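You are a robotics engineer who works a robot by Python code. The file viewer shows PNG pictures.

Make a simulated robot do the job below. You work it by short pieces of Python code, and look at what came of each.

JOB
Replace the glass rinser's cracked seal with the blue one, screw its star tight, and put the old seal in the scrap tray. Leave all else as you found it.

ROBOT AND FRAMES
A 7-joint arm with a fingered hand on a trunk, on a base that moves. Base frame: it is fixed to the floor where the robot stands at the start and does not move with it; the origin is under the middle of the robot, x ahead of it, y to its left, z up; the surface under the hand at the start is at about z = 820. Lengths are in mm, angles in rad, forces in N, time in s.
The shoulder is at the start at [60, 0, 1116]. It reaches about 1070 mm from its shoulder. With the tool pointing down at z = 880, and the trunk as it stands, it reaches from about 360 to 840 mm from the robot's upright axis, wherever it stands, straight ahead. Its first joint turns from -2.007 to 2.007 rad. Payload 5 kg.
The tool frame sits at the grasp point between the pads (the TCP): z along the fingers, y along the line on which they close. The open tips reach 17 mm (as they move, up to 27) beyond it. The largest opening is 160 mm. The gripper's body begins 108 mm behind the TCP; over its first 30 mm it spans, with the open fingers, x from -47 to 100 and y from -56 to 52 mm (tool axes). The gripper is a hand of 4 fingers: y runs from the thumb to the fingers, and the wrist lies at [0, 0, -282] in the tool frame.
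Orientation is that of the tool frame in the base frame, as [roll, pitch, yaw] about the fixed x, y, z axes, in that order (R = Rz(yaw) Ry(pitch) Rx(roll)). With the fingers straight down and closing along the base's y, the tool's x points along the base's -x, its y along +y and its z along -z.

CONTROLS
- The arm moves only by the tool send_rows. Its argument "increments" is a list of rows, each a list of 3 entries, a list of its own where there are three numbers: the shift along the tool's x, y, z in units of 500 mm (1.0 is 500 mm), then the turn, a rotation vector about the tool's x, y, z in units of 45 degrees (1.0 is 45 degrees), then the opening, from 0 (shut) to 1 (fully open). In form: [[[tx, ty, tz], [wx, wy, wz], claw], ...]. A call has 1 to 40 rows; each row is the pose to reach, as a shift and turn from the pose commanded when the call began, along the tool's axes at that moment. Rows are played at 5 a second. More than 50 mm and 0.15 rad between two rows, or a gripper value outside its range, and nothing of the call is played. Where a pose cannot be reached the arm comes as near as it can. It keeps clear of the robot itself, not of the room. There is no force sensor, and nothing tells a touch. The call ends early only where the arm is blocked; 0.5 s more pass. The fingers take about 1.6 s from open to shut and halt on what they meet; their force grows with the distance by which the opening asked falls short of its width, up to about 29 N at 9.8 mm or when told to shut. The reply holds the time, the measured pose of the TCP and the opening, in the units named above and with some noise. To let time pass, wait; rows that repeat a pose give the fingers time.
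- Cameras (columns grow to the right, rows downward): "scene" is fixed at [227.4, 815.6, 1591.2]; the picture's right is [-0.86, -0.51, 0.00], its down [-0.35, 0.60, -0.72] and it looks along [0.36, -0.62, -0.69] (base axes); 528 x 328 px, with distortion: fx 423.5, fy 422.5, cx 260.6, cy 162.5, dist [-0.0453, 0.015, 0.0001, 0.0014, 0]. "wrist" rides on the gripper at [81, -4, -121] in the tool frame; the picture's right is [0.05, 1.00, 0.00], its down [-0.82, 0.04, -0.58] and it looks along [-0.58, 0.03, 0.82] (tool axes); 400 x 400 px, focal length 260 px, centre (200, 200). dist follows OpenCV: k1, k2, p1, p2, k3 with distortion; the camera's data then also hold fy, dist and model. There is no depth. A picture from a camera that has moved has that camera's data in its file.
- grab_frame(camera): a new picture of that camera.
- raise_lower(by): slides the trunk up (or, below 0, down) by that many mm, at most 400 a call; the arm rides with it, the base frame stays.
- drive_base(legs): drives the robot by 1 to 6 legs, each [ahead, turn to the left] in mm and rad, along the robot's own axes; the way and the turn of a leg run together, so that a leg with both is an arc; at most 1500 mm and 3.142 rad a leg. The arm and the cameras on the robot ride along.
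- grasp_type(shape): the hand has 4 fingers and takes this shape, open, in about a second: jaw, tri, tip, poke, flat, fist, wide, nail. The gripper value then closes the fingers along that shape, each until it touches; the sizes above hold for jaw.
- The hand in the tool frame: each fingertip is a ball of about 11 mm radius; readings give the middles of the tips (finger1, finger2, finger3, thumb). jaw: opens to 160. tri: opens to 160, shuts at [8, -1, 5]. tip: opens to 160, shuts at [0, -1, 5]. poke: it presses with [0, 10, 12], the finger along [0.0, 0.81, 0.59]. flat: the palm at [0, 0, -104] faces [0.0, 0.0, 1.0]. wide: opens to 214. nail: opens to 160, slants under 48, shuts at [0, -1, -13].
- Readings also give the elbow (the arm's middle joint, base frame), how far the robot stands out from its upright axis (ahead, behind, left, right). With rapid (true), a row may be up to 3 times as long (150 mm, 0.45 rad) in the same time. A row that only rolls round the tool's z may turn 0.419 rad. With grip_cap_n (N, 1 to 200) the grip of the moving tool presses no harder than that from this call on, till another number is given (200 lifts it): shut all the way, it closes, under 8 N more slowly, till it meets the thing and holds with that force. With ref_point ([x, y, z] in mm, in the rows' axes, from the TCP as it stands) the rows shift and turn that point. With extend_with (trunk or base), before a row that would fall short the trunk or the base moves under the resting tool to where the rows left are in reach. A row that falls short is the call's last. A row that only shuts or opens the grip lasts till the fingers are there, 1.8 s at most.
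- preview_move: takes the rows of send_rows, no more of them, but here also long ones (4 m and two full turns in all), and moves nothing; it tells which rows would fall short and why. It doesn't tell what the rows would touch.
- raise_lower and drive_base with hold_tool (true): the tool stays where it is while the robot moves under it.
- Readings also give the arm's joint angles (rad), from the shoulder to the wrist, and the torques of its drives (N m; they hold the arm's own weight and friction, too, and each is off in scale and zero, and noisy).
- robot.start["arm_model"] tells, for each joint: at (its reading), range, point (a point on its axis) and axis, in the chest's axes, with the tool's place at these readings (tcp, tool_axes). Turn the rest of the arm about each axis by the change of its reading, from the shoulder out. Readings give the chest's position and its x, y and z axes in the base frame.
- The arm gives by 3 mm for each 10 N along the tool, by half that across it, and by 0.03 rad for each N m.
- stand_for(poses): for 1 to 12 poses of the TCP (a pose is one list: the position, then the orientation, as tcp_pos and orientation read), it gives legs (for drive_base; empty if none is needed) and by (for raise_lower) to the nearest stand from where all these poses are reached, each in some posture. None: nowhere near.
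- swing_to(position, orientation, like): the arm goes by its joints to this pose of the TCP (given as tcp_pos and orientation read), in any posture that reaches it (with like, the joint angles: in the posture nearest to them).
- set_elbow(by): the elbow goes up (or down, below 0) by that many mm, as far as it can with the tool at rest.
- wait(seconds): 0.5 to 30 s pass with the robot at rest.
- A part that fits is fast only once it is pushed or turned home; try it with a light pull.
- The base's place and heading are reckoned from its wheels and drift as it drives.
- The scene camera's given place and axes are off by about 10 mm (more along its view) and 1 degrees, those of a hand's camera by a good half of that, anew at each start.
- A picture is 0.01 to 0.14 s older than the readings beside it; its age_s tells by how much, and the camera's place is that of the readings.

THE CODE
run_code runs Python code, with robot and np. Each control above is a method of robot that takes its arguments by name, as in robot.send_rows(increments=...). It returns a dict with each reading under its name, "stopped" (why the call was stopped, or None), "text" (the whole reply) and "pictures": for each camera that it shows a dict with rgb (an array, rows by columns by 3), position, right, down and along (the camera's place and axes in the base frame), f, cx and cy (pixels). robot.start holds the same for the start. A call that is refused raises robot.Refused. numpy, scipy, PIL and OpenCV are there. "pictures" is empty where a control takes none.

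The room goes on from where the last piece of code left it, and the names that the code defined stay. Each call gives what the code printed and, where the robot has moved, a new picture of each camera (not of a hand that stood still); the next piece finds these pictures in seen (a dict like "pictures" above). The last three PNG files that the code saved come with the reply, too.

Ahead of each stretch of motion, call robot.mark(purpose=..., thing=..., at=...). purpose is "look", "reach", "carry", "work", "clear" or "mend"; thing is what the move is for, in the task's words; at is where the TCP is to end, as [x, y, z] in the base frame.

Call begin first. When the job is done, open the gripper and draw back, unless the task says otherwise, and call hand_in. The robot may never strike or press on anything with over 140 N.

Request:
begin()

```text
The code runs in /workdir/runs/start0.
time: 0.0
tcp_pos: [587.3, -223.3, 1008.2]
orientation: [-3.142, 0.0, -3.141]
grip_width: 160.3
shape: jaw
fingertips: [[29.5, 89.8, 7.0], [0.1, 89.8, 6.8], [-29.0, 89.6, 5.9], [0.6, -91.5, 3.2]]
joint angles: [0.386, 0.466, -0.023, 1.606, -0.339, 1.26, -2.33]
joint torques: [-1.36, -24.95, -1.39, -9.9, -0.27, -0.34, 0.36]
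elbow: [254.2, -78.7, 1442.5]
trunk travel left (down, up): [-725.0, 265.0]
robot x, y, heading: [-0.1, -0.5, -0.002]
stands out: [654.0, 302.0, 345.0, 345.0]
chest position: [-0.2, -0.6, 1116.0]
chest axes: [[1.0, 0.0, -0.0001], [0.0, 1.0, 0.0], [0.0001, 0.0, 1.0]]
at 0 s; pictures: scene, wrist
```

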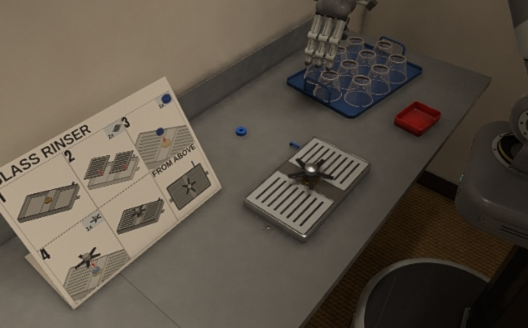

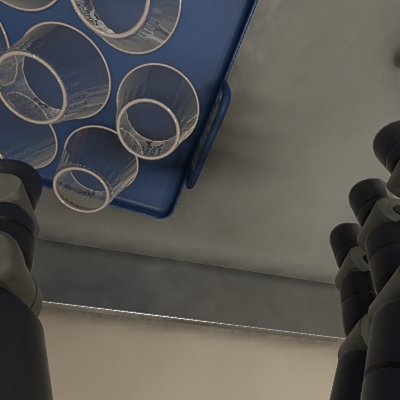

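```python
from PIL import Image
import cv2
print({k:v for k,v in robot.start.items() if k not in('pictures','text')})
P=robot.start['pictures']
for k in P: print(k,{a:b for a,b in P[k].items() if a!='rgb'})
fr=[robot.grab_frame(camera='scene')['pictures']['scene']['rgb'].astype(float) for i in range(12)]
S=np.mean(fr,0)
def crop(img,x0,y0,x1,y1,s,name,g=1.0):
    c=np.clip(img[y0:y1,x0:x1]*g,0,255).astype(np.uint8)
    Image.fromarray(c).resize(((x1-x0)*s,(y1-y0)*s),Image.LANCZOS).save(name)
crop(S,0,60,240,320,5,'a.png',1.4)
crop(S,220,110,390,260,7,'b.png',1.5)
crop(S,0,0,528,328,3,'c.png',1.5)
```

```text
{'stopped': None, 'time': 0.0, 'tcp_pos': [587.3, -223.3, 1008.2], 'orientation': [-3.142, 0.0, -3.141], 'grip_width': 160.3, 'shape': 'jaw', 'fingertips': [[29.5, 89.8, 7.0], [0.1, 89.8, 6.8], [-29.0, 89.6, 5.9], [0.6, -91.5, 3.2]], 'joint angles': [0.386, 0.466, -0.023, 1.606, -0.339, 1.26, -2.33], 'joint torques': [-1.36, -24.95, -1.39, -9.9, -0.27, -0.34, 0.36], 'elbow': [254.2, -78.7, 1442.5], 'trunk travel left (down, up)': [-725.0, 265.0], 'robot x, y, heading': [-0.1, -0.5, -0.002], 'stands out': [654.0, 302.0, 345.0, 345.0], 'chest position': [-0.2, -0.6, 1116.0], 'chest axes': [[1.0, 0.0, -0.0001], [0.0, 1.0, 0.0], [0.0001, 0.0, 1.0]], 'arm_model': {'at': [0.38519, 0.46635, -0.02199, 1.60483, -0.33842, 1.25978, -2.33054], 'range': [[-1.95477, 1.95477], [-0.31416, 2.70526], [-2.56563, 2.56563], [0.03491, 2.56563], [-2.86234, 2.86234], [-2.86234, 2.86234], [-3.00197, 3.00197]], 'point': [[59.9, 0.0, -99.9], [59.9, 0.0, 0.1], [108.3, -19.6, 103.7], [253.5, -79.4, 327.9], [372.3, -130.6, 302.2], [587.4, -224.1, 174.0], [587.4, -224.1, 104.0]], 'axis': [[0.0001, 0.0, -1.0], [0.3758, 0.9267, 0.0], [0.4166, -0.1689, 0.8933], [0.3938, 0.9191, -0.0099], [0.8047, -0.3499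, -0.4796], [0.5965, 0.6277, -0.5002], [0.0001, -0.0001, -1.0]], 'slides': [False, False, False, False, False, False, False], 'tcp': [587.4, -224.1, -107.7], 'tool_axes': [[-1.0, 0.0001, -0.0001], [0.0001, 1.0, -0.0001], [0.0001, -0.0001, -1.0]]}}
scene {'position': array([ 227.4,  815.6, 1591.2]), 'right': array([-0.8627, -0.5057,  0.    ]), 'down': array([-0.3512,  0.5991, -0.7195]), 'along': array([ 0.3639, -0.6207, -0.6945]), 'f': 423.5, 'cx': 260.6, 'cy': 162.5, 'fy': 422.5, 'dist': array([-0.0453,  0.015 ,  0.0001,  0.0014,  0.    ]), 'model': 'radial', 'age_s': 0.027}
wrist {'position': array([ 507.6, -228. , 1128.3]), 'right': array([-0.053 ,  0.9986,  0.0012]), 'down': array([0.8148, 0.0425, 0.5782]), 'along': array([ 0.5774,  0.0316, -0.8159]), 'f': 260.2, 'cx': 200.0, 'cy': 200.0, 'age_s': 0.031}
at 0 s; pictures: a.png, b.png, c.png
```

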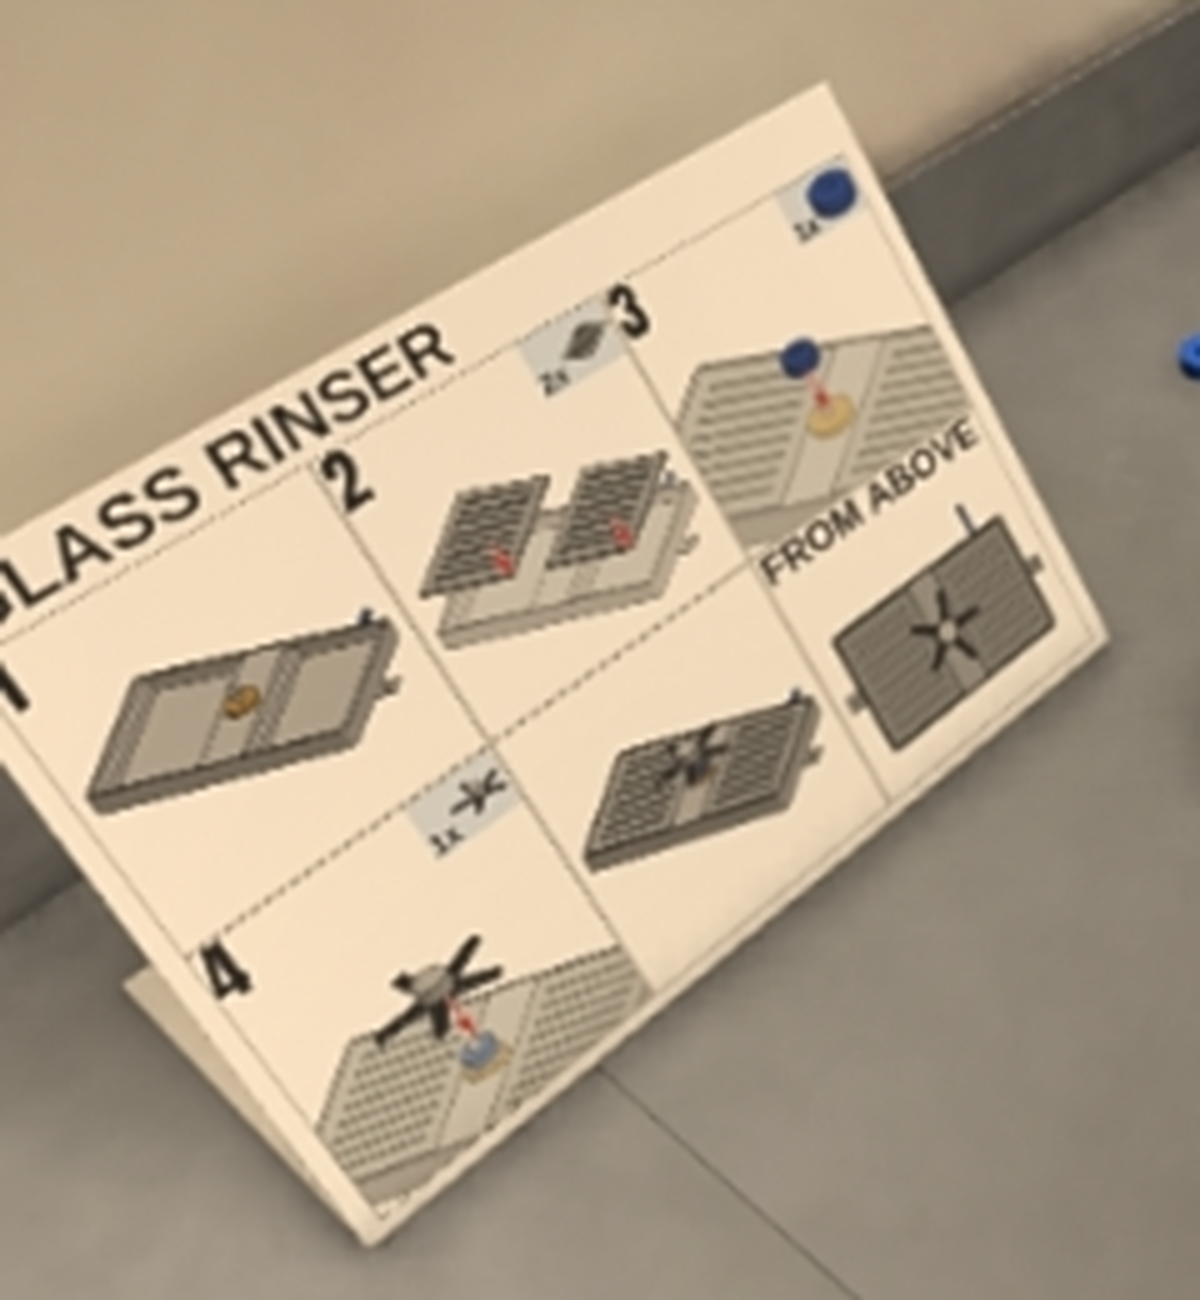

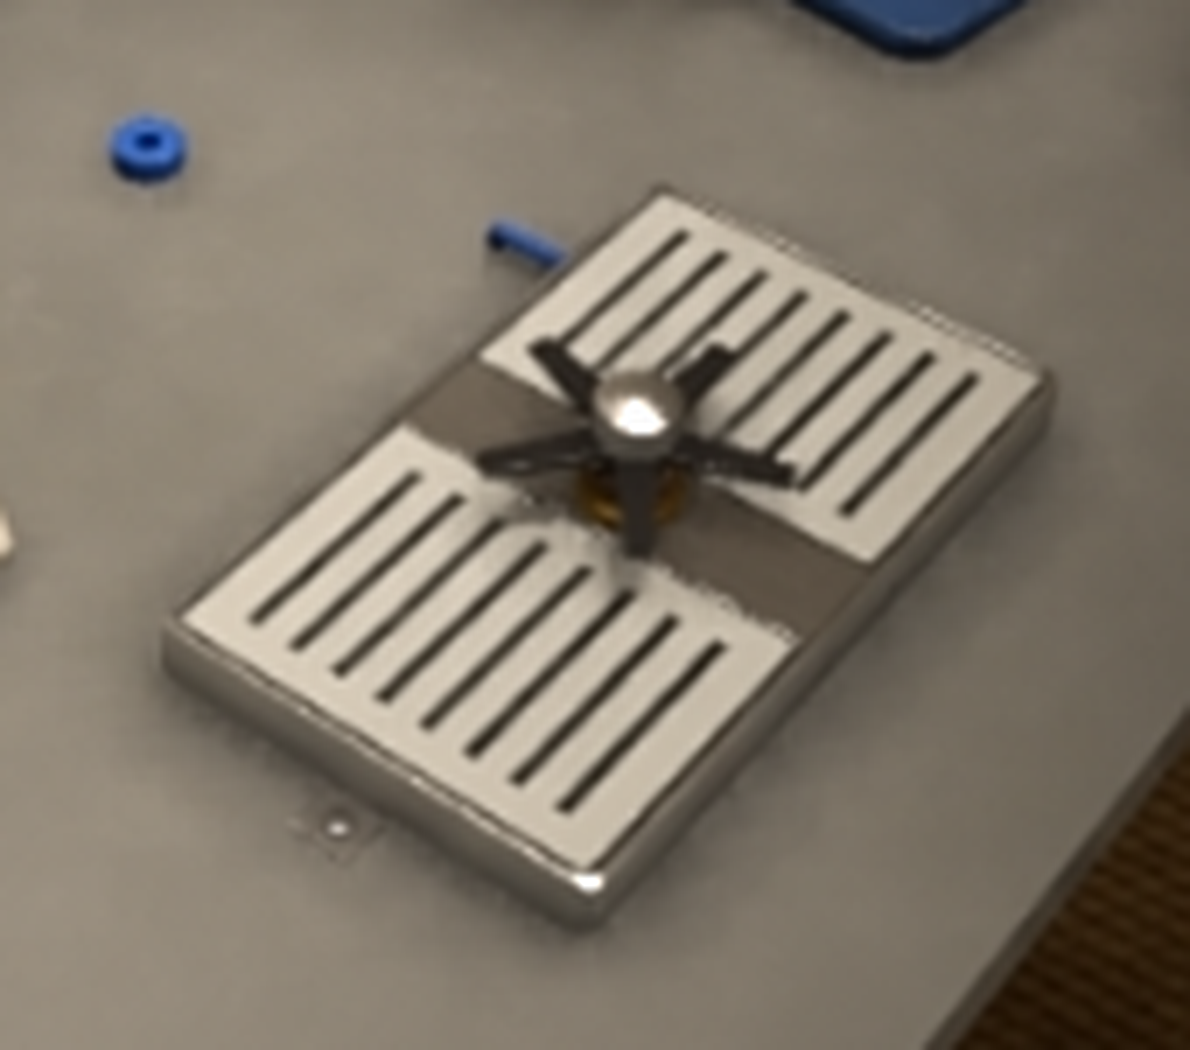

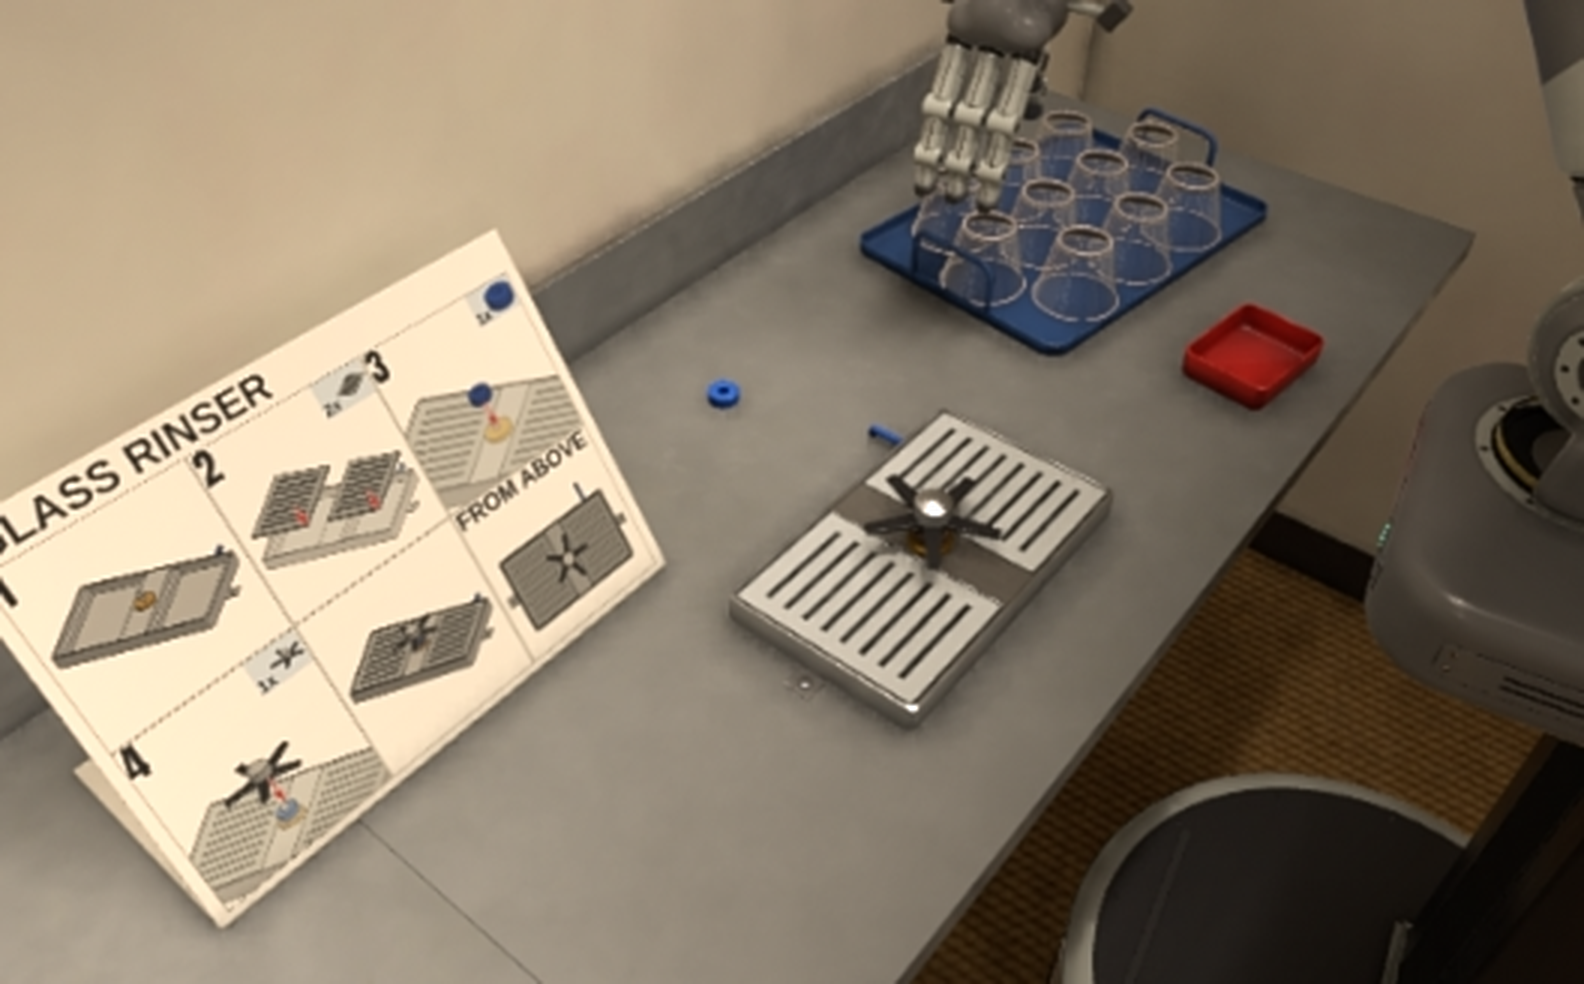

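```python
from scipy.spatial.transform import Rotation as Rot
SC={k:v for k,v in P['scene'].items() if k!='rgb'}
def ray(cam,u,v):
    K=np.array([[cam['f'],0,cam['cx']],[0,cam.get('fy',cam['f']),cam['cy']],[0,0,1]])
    d=np.array(cam.get('dist',np.zeros(5)),float)
    p=cv2.undistortPoints(np.array([[[u,v]]],float),K,d)[0,0]
    r=np.array(cam['right'])*p[0]+np.array(cam['down'])*p[1]+np.array(cam['along'])
    return np.array(cam['position'],float),r/np.linalg.norm(r)
def onz(cam,u,v,z):
    o,r=ray(cam,u,v); return o+r*(z-o[2])/r[2]
def proj(cam,X):
    X=np.atleast_2d(np.array(X,float))-cam['position']
    R=np.array([cam['right'],cam['down'],cam['along']]);c=X@R.T
    K=np.array([[cam['f'],0,cam['cx']],[0,cam.get('fy',cam['f']),cam['cy']],[0,0,1]])
    d=np.array(cam.get('dist',np.zeros(5)),float)
    return cv2.projectPoints(c,np.zeros(3),np.zeros(3),K,d)[0][:,0]
np.set_printoptions(precision=1,suppress=True)
def b(u,v): return (220+(u+.5)/7-.5,110+(v+.5)/7-.5)
print('blue',onz(SC,*b(148,143),830), onz(SC,*b(110,148),828),onz(SC,*b(187,148),828))
for n,p in dict(c1=(660,186),c2=(1052,375),c3=(592,885),c4=(165,628)).items(): print(n,onz(SC,*b(*p),845))
for z in (860,870,880,890):
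    print(z,'hub',onz(SC,*b(638,412),z),[onz(SC,*b(*p),z) for p in [(540,345),(725,350),(795,475),(640,555),(480,463)]])
print('brass',onz(SC,*b(632,495),850))
print('tray',[onz(SC,u/3,v/3,845) for u,v in [(1250,305),(1322,340),(1258,395),(1185,358)]])
print('edge',[onz(SC,u/3,v/3,820) for u,v in [(1472,235),(900,980),(1200,590)]])
print('back',[onz(SC,u/3,v/3,820) for u,v in [(575,355),(900,175)]])
print('card',[onz(SC,u/3,v/3,820) for u,v in [(665,565),(222,925),(75,770)]])
print('gtray',[onz(SC,u/3,v/3,830) for u,v in [(862,245),(1052,350),(1266,210)]])
print(proj(SC,[[587.3-30*i,-223.3+90,1001] for i in(-1,0,1)])*3)
```

```text
blue [741.3  49.7 830. ] [754.1  58.1 828. ] [727.4  42.5 828. ]
c1 [545.9 -13.4 845. ]
c2 [378.   10.5 845. ]
c3 [422.1 298.3 845. ]
c4 [591.  275.9 845. ]
860 hub [494.  118.1 860. ] [array([539. , 104.9, 860. ]), array([480.7,  73.7, 860. ]), array([434.2, 118.7, 860. ]), array([464. , 179.2, 860. ]), array([530.1, 168.2, 860. ])]
870 hub [490.3 127.6 870. ] [array([534.8, 114.6, 870. ]), array([477.3,  83.9, 870. ]), array([431.4, 128.2, 870. ]), array([460.8, 187.9, 870. ]), array([525.9, 177. , 870. ])]
880 hub [486.7 137.2 880. ] [array([530.5, 124.3, 880. ]), array([473.8,  94. , 880. ]), array([428.5, 137.7, 880. ]), array([457.6, 196.6, 880. ]), array([521.8, 185.9, 880. ])]
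890 hub [483.  146.7 890. ] [array([526.3, 134.1, 890. ]), array([470.3, 104.2, 890. ]), array([425.7, 147.3, 890. ]), array([454.3, 205.3, 890. ]), array([517.7, 194.7, 890. ])]
brass [481.8 146.5 850. ]
tray [array([ 347.7, -315.5,  845. ]), array([ 271.3, -294.1,  845. ]), array([ 302.7, -178.8,  845. ]), array([ 377.9, -198.1,  845. ])]
edge [array([ 172.2, -615.5,  820. ]), array([342.7, 472.9, 820. ]), array([279. ,  58.5, 820. ])]
back [array([901.9,  67. , 820. ]), array([ 780.3, -402.5,  820. ])]
card [array([667.9, 254.3, 820. ]), array([738.3, 665.1, 820. ]), array([922.3, 636.9, 820. ])]
gtray [array([ 742.6, -234. ,  830. ]), array([ 497. , -164.5,  830. ]), array([ 384.3, -529.5,  830. ])]
[[ 941.3  176.5]
 [ 971.8  185.3]
 [1002.9  194.3]]
at 0 s; pictures: none, as the robot has not moved
```

```python
def Rdown(yaw):  # yaw: turn CCW from above, 0 = start orientation
    return Rot.from_euler('z',yaw).as_matrix()@np.diag([-1.,1,-1])
class St: pass
st=St(); st.p=np.array([587.4,-224.1,1008.3]); st.yaw=0.0; st.g=1.0; st.R=Rdown(0); st.last=robot.start
LOG=[]
def show(r):
    print('t',r['time'],'stop',r['stopped'],'tcp',r['tcp_pos'],'ori',r['orientation'],'w',r['grip_width'])
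    print(' q',r['joint angles'],'tq',r['joint torques']); print(' tips',r['fingertips'])
def mkrows(poses):
    rows=[]
    for p,R,g in poses:
        d=st.R.T@(np.array(p)-st.p)/500
        w=Rot.from_matrix(st.R.T@R).as_rotvec()/(np.pi/4)
        rows.append([[float(x) for x in d],[float(x) for x in w],float(np.clip(g,0,1))])
    return rows
def play(seq,quiet=False,**kw):
    # seq: list of (p,yaw,g)
    r=None
    for i in range(0,len(seq),40):
        part=seq[i:i+40]
        r=robot.send_rows(increments=mkrows([(p,Rdown(y),g) for p,y,g in part]),**kw)
        st.p=np.array(part[-1][0],float); st.yaw=part[-1][1]; st.R=Rdown(st.yaw); st.g=part[-1][2]; st.last=r
        LOG.append(r)
        if r['stopped']: print('STOPPED',r['text']); break
    if not quiet: show(r)
    return r
def path(way,v=40,w=0.14,ease=True):
    # way: list of (p,yaw,g) waypoints after the present pose; corners rounded a little
    pts=[np.r_[st.p,st.yaw,st.g]]+[np.r_[p,y,g] for p,y,g in way]
    pts=np.array(pts,float)
    L=[max(np.linalg.norm(b[:3]-a[:3])/v,abs(b[3]-a[3])/w,abs(b[4]-a[4])/0.2,1e-6) for a,b in zip(pts,pts[1:])]
    s=np.r_[0,np.cumsum(L)]
    n=int(np.ceil(s[-1]))+(2 if ease and s[-1]>2 else 0); n=max(n,1)
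    sp=np.ones(n)
    if ease and n>4: sp[0]=sp[-1]=0.35; sp[1]=sp[-2]=0.75
    t=np.cumsum(sp)/sp.sum()*s[-1]
    q=np.array([np.interp(t,s,pts[:,k]) for k in range(5)]).T
    return [(a[:3],a[3],a[4]) for a in q]
def go(p,yaw=None,g=None,v=40,w=0.14,**kw):
    return play(path([(p,st.yaw if yaw is None else yaw,st.g if g is None else g)],v,w),**kw)
def snap(cam,n=6):
    rs=[robot.grab_frame(camera=cam)['pictures'][cam] for i in range(n)]
    c=dict(rs[-1]); c['rgb']=np.mean([x['rgb'].astype(float) for x in rs],0)
    for k in('position','right','down','along'): c[k]=np.mean([x[k] for x in rs],0)
    return c
robot.mark(purpose='reach',thing="glass rinser's star",at=[485,143,975])
r=go([485,143,975],-1.3)
W1=snap('wrist'); S1=snap('scene')
crop(W1['rgb'],0,0,400,400,3,'a.png',1.4)
crop(S1['rgb'],220,40,420,260,5,'b.png',1.5)
```

```text
t 3.0 stop None tcp [484.8, 142.0, 973.8] ori [-3.14, 0.006, 1.846] w 160.3
 q [-0.323, 0.227, 0.003, 2.058, -0.274, 1.004, -0.209] tq [-1.48, -17.26, -0.81, -9.11, -0.34, -0.3, 0.32]
 tips [[29.4, 90.1, 6.0], [-0.2, 90.1, 5.7], [-30.5, 89.4, 5.8], [0.6, -91.5, 3.2]]
at 3 s; pictures: scene, wrist, a.png, b.png
```

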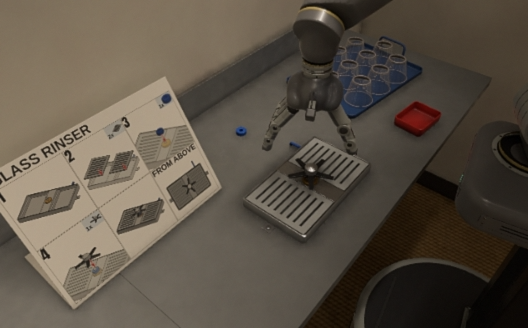

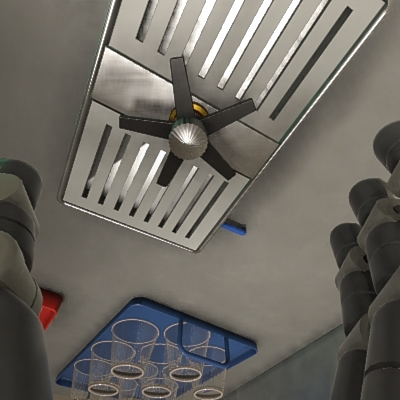

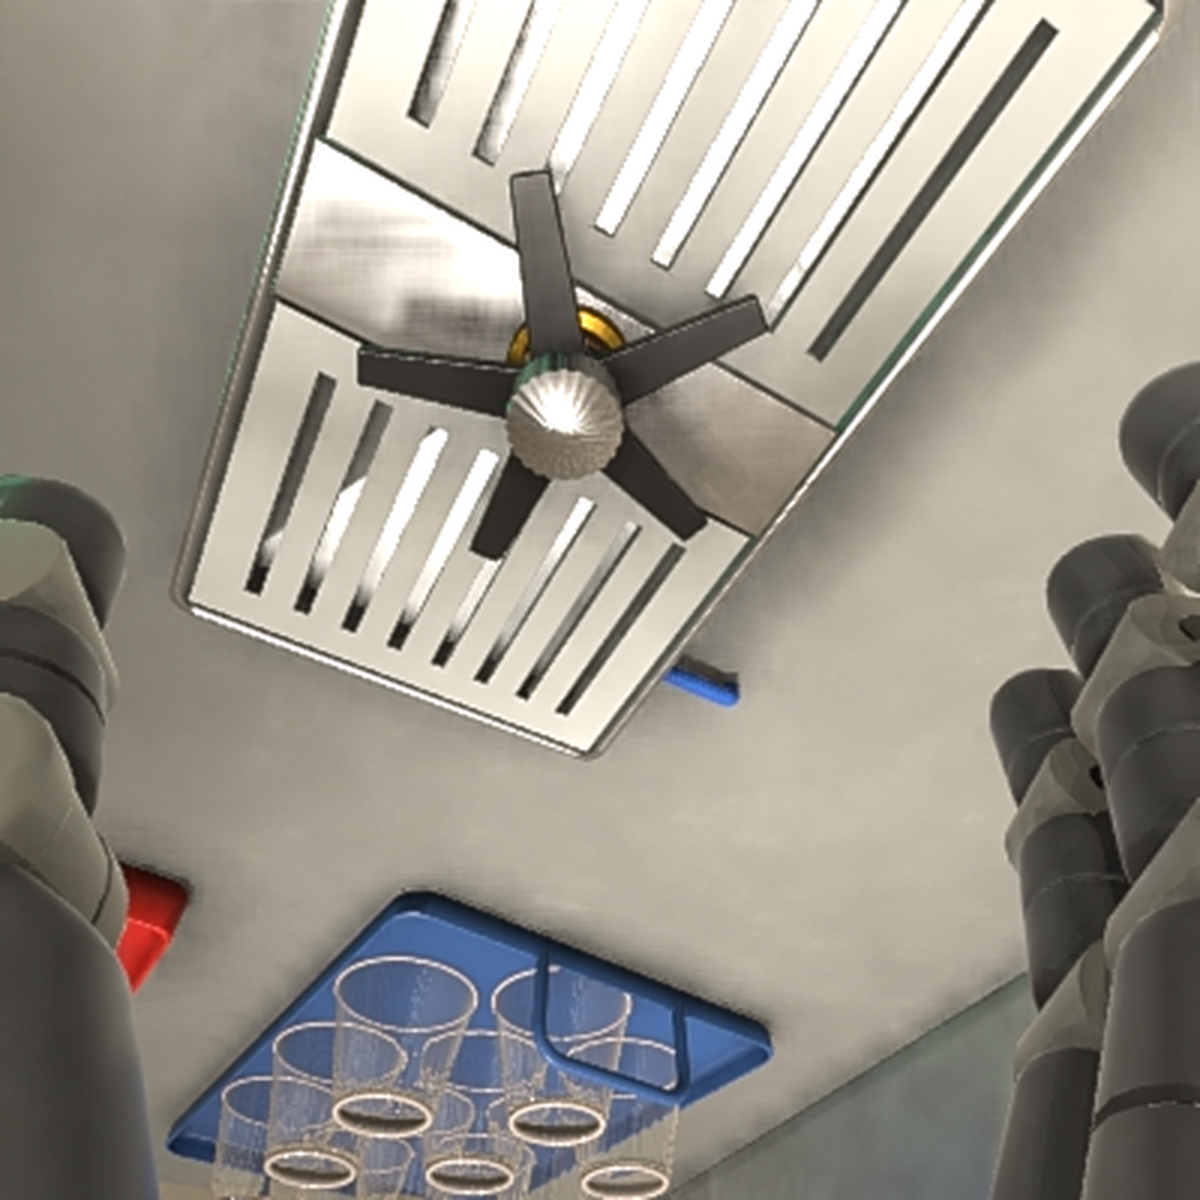

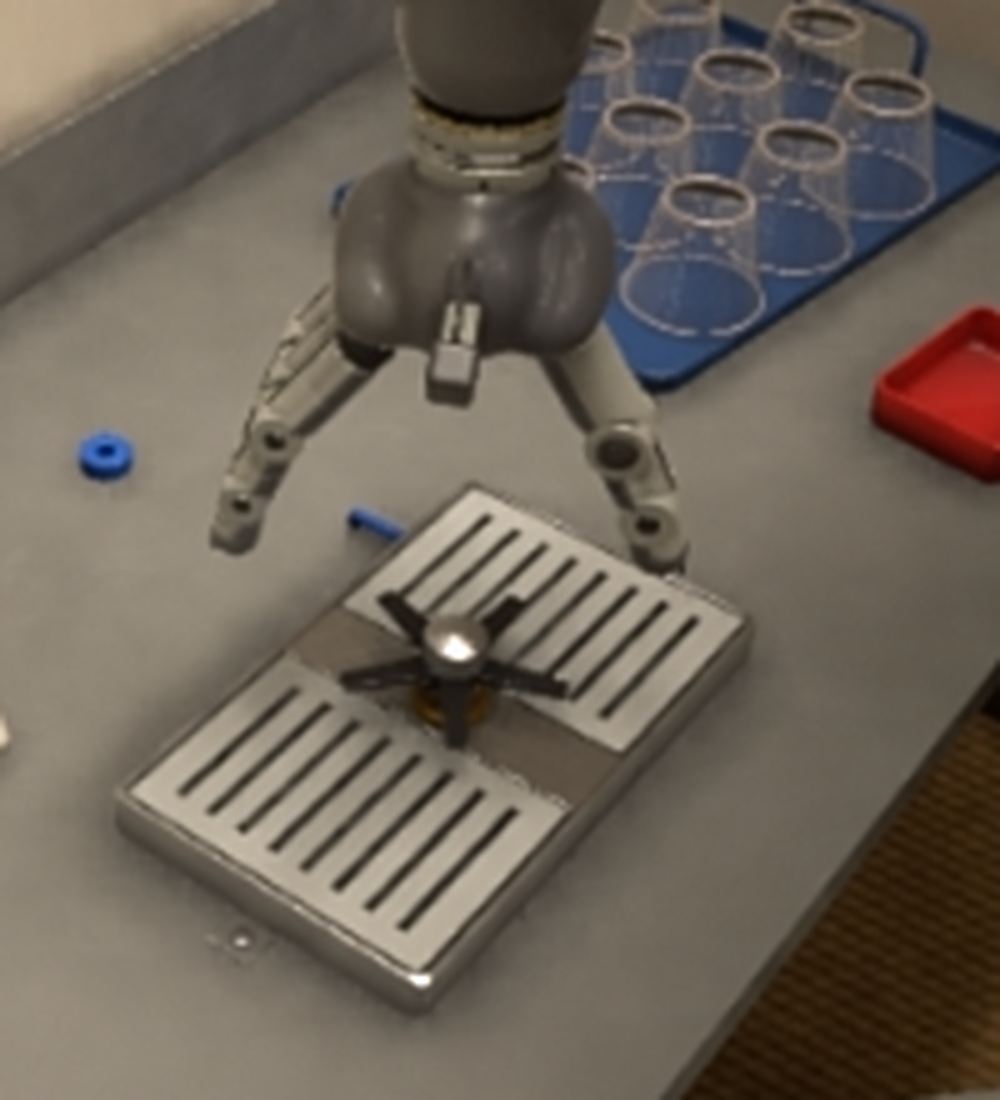

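```python
robot.mark(purpose='reach',thing="glass rinser's star",at=[480,143,945])
r=go([480,143,945],-4.1,0.45,w=0.145)
W2=snap('wrist'); S2=snap('scene')
crop(W2['rgb'],0,0,400,400,3,'a.png',1.4)
crop(S2['rgb'],220,40,420,260,5,'b.png',1.5)
```

```text
t 7.8 stop None tcp [479.6, 142.7, 944.5] ori [3.141, 0.003, -0.963] w 68.9
 q [-0.695, 0.288, -0.412, 2.098, -0.08, 0.918, 2.473] tq [-1.95, -17.54, -2.25, -8.43, -0.29, -0.4, 0.28]
 tips [[30.2, 45.3, 5.8], [-0.3, 44.8, 6.4], [-30.6, 45.0, 5.1], [-0.1, -47.3, 4.7]]
at 8 s; pictures: scene, wrist, a.png, b.png
```

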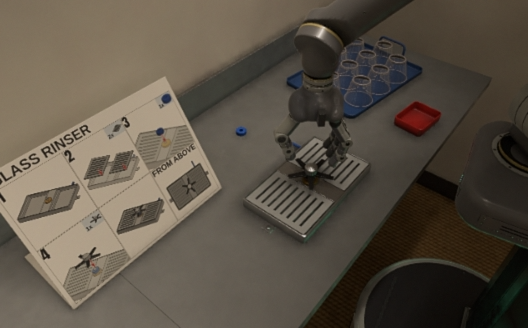

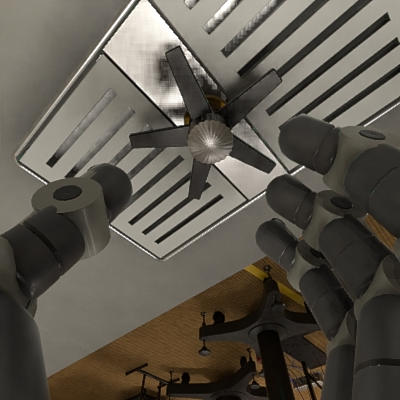

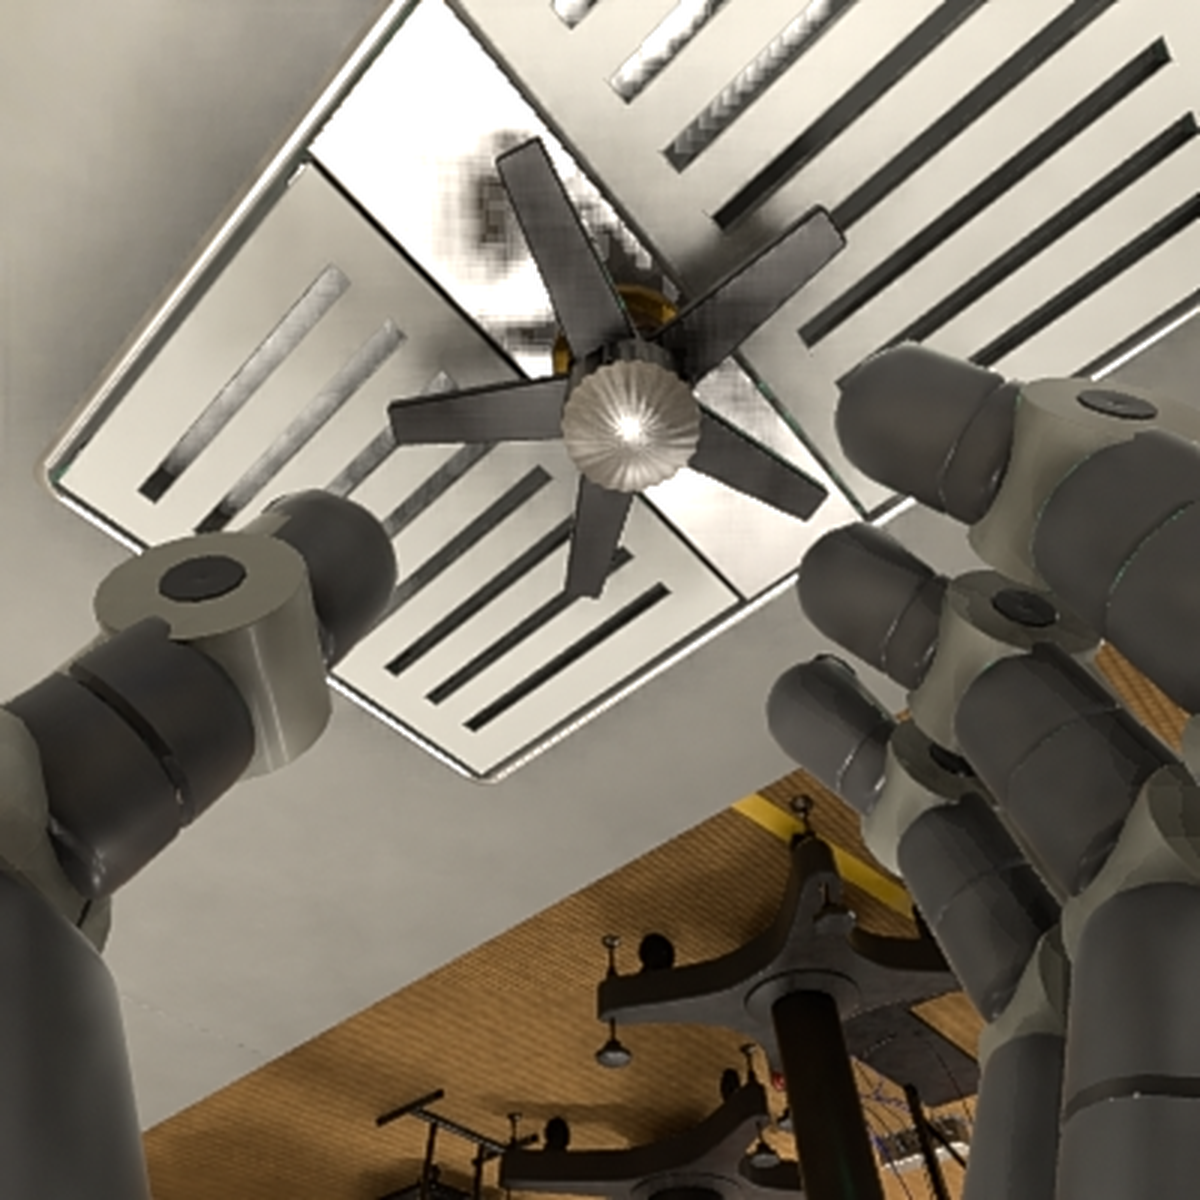

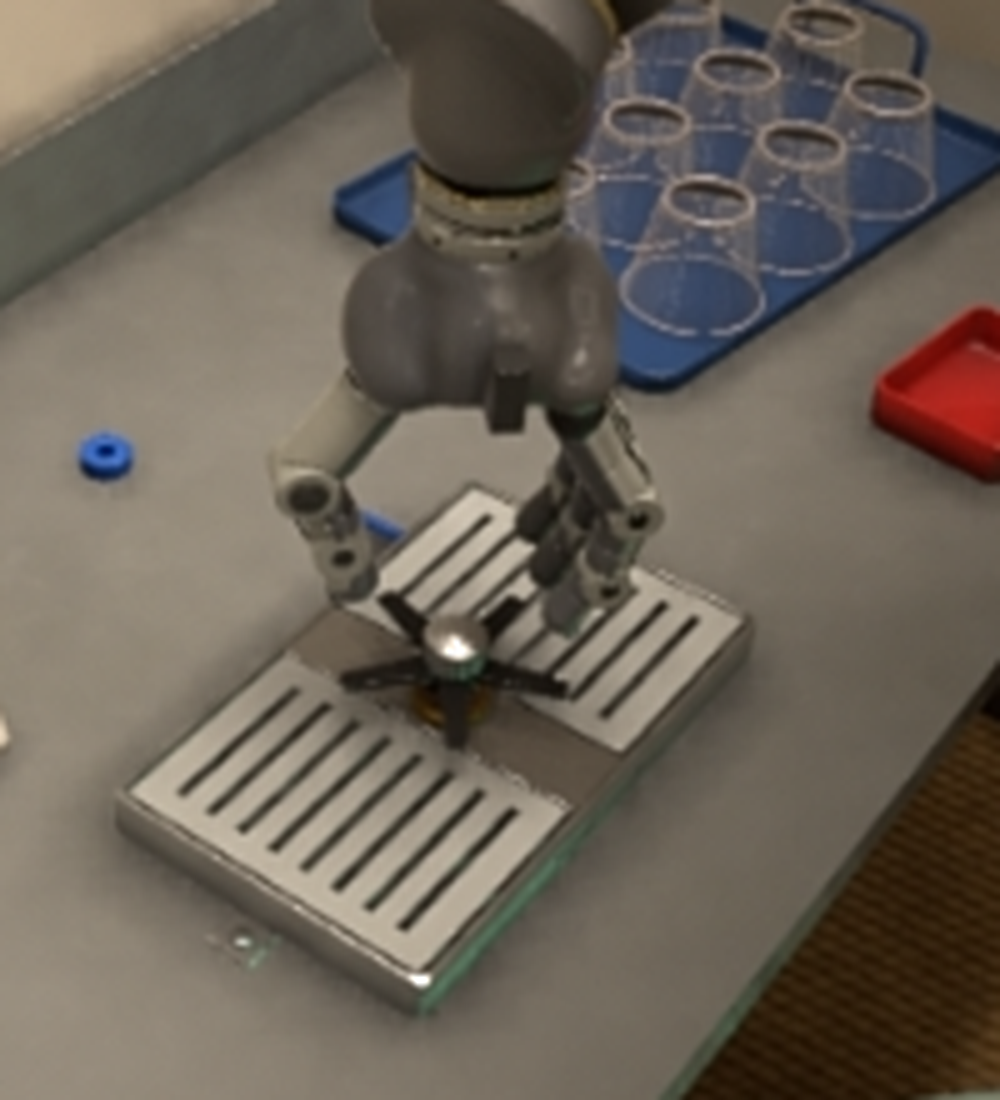

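```python
from PIL import ImageDraw
def zoom(img,x0,y0,x1,y1,s,name,g=1.0,gam=1.0,marks=None,step=10):
    c=np.clip(img[y0:y1,x0:x1]*g/255,0,1)**gam*255
    im=Image.fromarray(c.astype(np.uint8)).resize(((x1-x0)*s,(y1-y0)*s),Image.BICUBIC)
    d=ImageDraw.Draw(im)
    for x in range((x0+step-1)//step*step,x1,step):
        X=(x-x0+.5)*s; d.line([X,0,X,8],fill='yellow'); d.text((X+2,8),str(x),fill='yellow')
    for y in range((y0+step-1)//step*step,y1,step):
        Y=(y-y0+.5)*s; d.line([0,Y,8,Y],fill='yellow'); d.text((10,Y-4),str(y),fill='yellow')
    if marks is not None:
        for m in marks:
            X,Y=(m[0]-x0+.5)*s,(m[1]-y0+.5)*s; d.ellipse([X-1.5,Y-1.5,X+1.5,Y+1.5],fill='red')
    im.save(name)
zoom(W1['rgb'],110,45,270,205,8,'a.png',1.2,0.7)
zoom(W2['rgb'],125,40,285,205,8,'b.png',1.2,0.7)
```

```text
at 8 s; pictures: a.png, b.png
```

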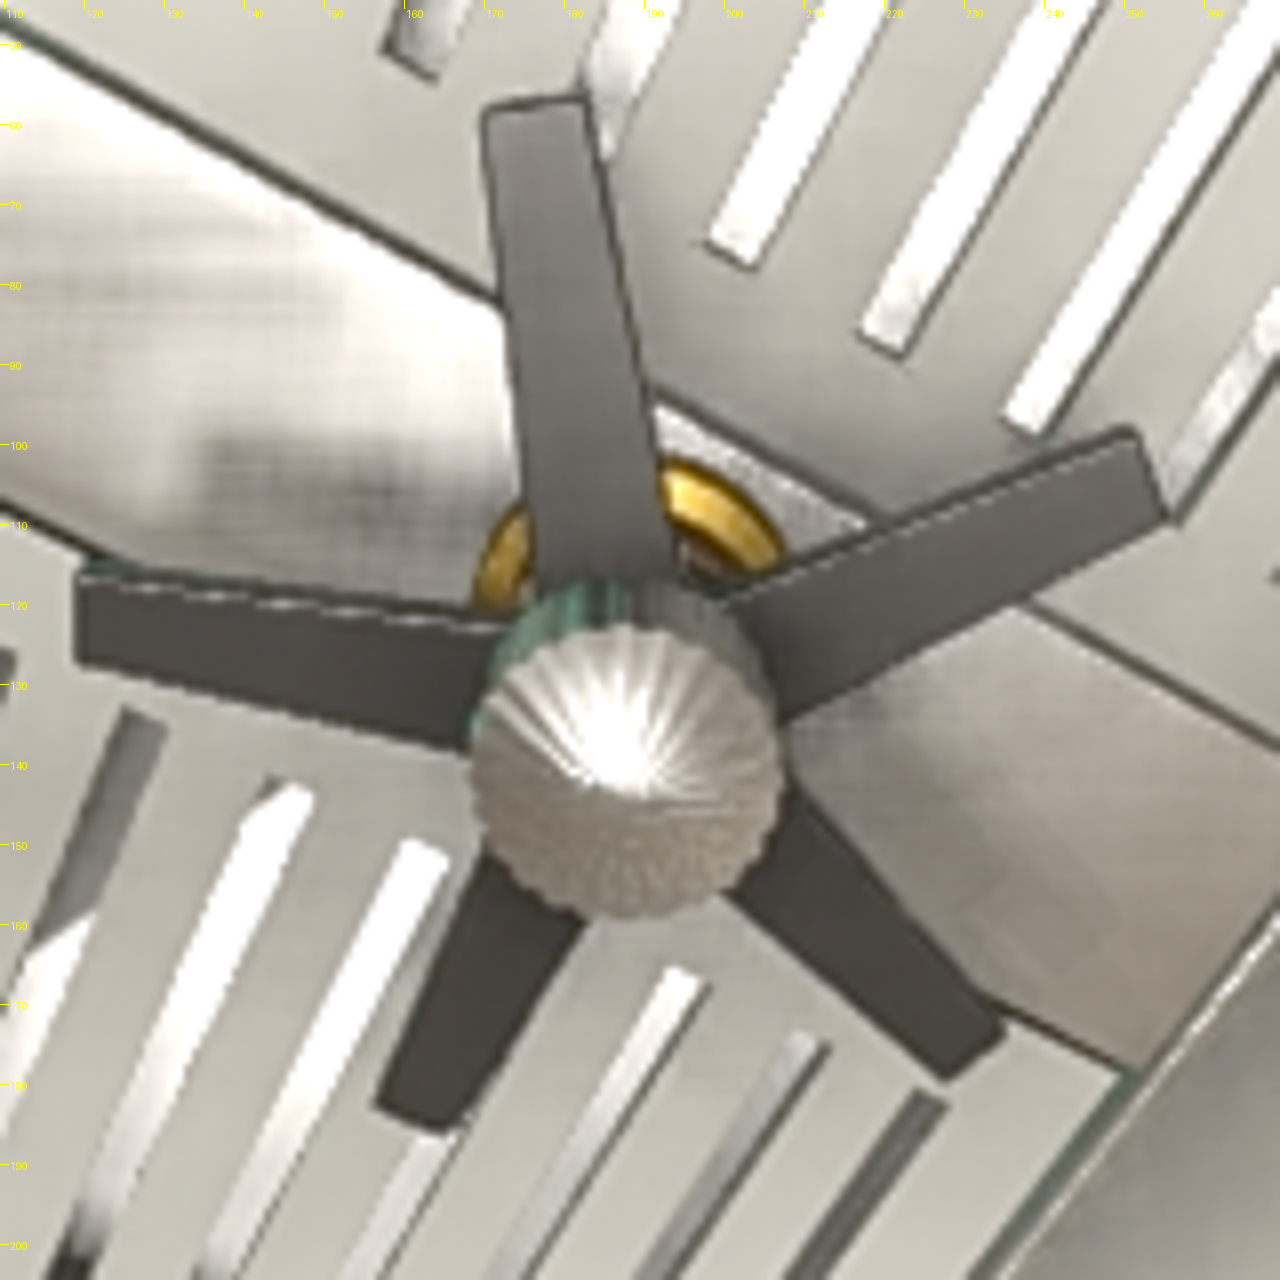

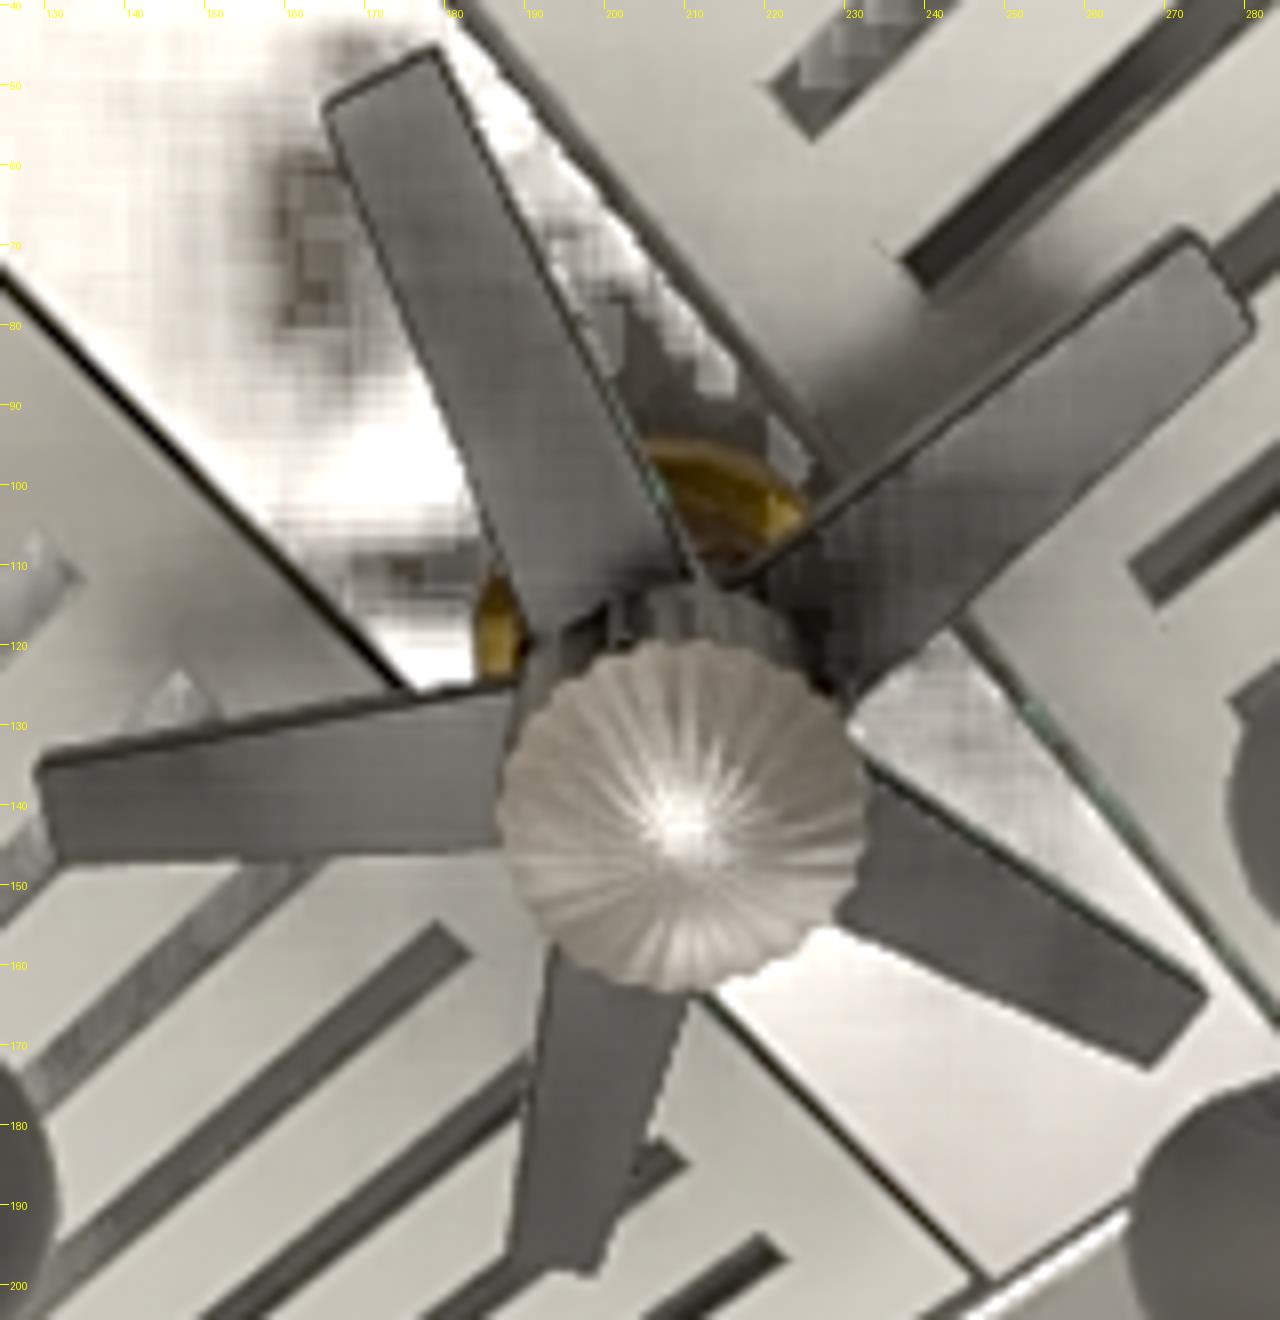

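```python
from scipy.optimize import least_squares
np.set_printoptions(precision=2,suppress=True)
def Z(x0,y0,s): return lambda u,v:(x0+(u+.5)/s-.5,y0+(v+.5)/s-.5)
z1=Z(110,45,8); z2=Z(125,40,8); f3=Z(0,0,3)
def corr(cam,c):
    A=np.array([cam['right'],cam['down'],cam['along']]).T
    U,_,Vt=np.linalg.svd(A);A=U@Vt
    B=A@Rot.from_rotvec(c[3:6]).as_matrix()
    o=dict(cam); o['position']=np.array(cam['position'])+A@c[:3]; o['right'],o['down'],o['along']=B.T
    return o
# nominal wrist camera in tool frame
def toolpose(r): return np.array(r['tcp_pos']),Rot.from_euler('xyz',r['orientation']).as_matrix()
cs=[]
for W,r in((P['wrist'],robot.start),(W1,LOG[0]),(W2,LOG[1])):
    p,R=toolpose(r); cs.append(np.r_[R.T@(W['position']-p),R.T@W['right'],R.T@W['down'],R.T@W['along']])
print(np.round(np.array(cs),3))
m=np.mean(cs,0); WT=dict(position=m[:3],right=m[3:6],down=m[6:9],along=m[9:],f=260.2,cx=200.,cy=200.)
def ballov(W,cam,tips,name,s=3):
    im=Image.fromarray(np.clip((W['rgb']/255)**0.6*280,0,255).astype(np.uint8)).resize((400*s,400*s),Image.BICUBIC); d=ImageDraw.Draw(im)
    for t in tips:
        t=np.array(t); v=t-cam['position']; D=np.linalg.norm(v); v/=D
        a=np.cross(v,[0,1,0.1]);a/=np.linalg.norm(a);bb=np.cross(v,a)
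        pts=[t-v*121/D+11*np.sqrt(1-121/D**2)*(a*np.cos(k)+bb*np.sin(k)) for k in np.linspace(0,6.28,40)]
        for q in proj(cam,pts): X,Y=(q+.5)*s; d.ellipse([X-1,Y-1,X+1,Y+1],fill='red')
    im.save(name)
ballov(W2,WT,[[30,45,6],[0,45,6],[-30,45,6],[0,-47,4]],'a.png')
ballov(W1,WT,[[30,90,6],[0,90,6],[-30,90,6],[0,-92,4]],'b.png')
```

```text
[[  79.7    -4.6  -120.1     0.05    1.     -0.     -0.81    0.04   -0.58
    -0.58    0.03    0.82]
 [  80.77   -3.26 -121.38    0.05    1.     -0.     -0.82    0.04   -0.58
    -0.58    0.03    0.82]
 [  81.75   -6.76 -120.95    0.05    1.     -0.     -0.82    0.04   -0.58
    -0.57    0.03    0.82]]
at 8 s; pictures: a.png, b.png
```

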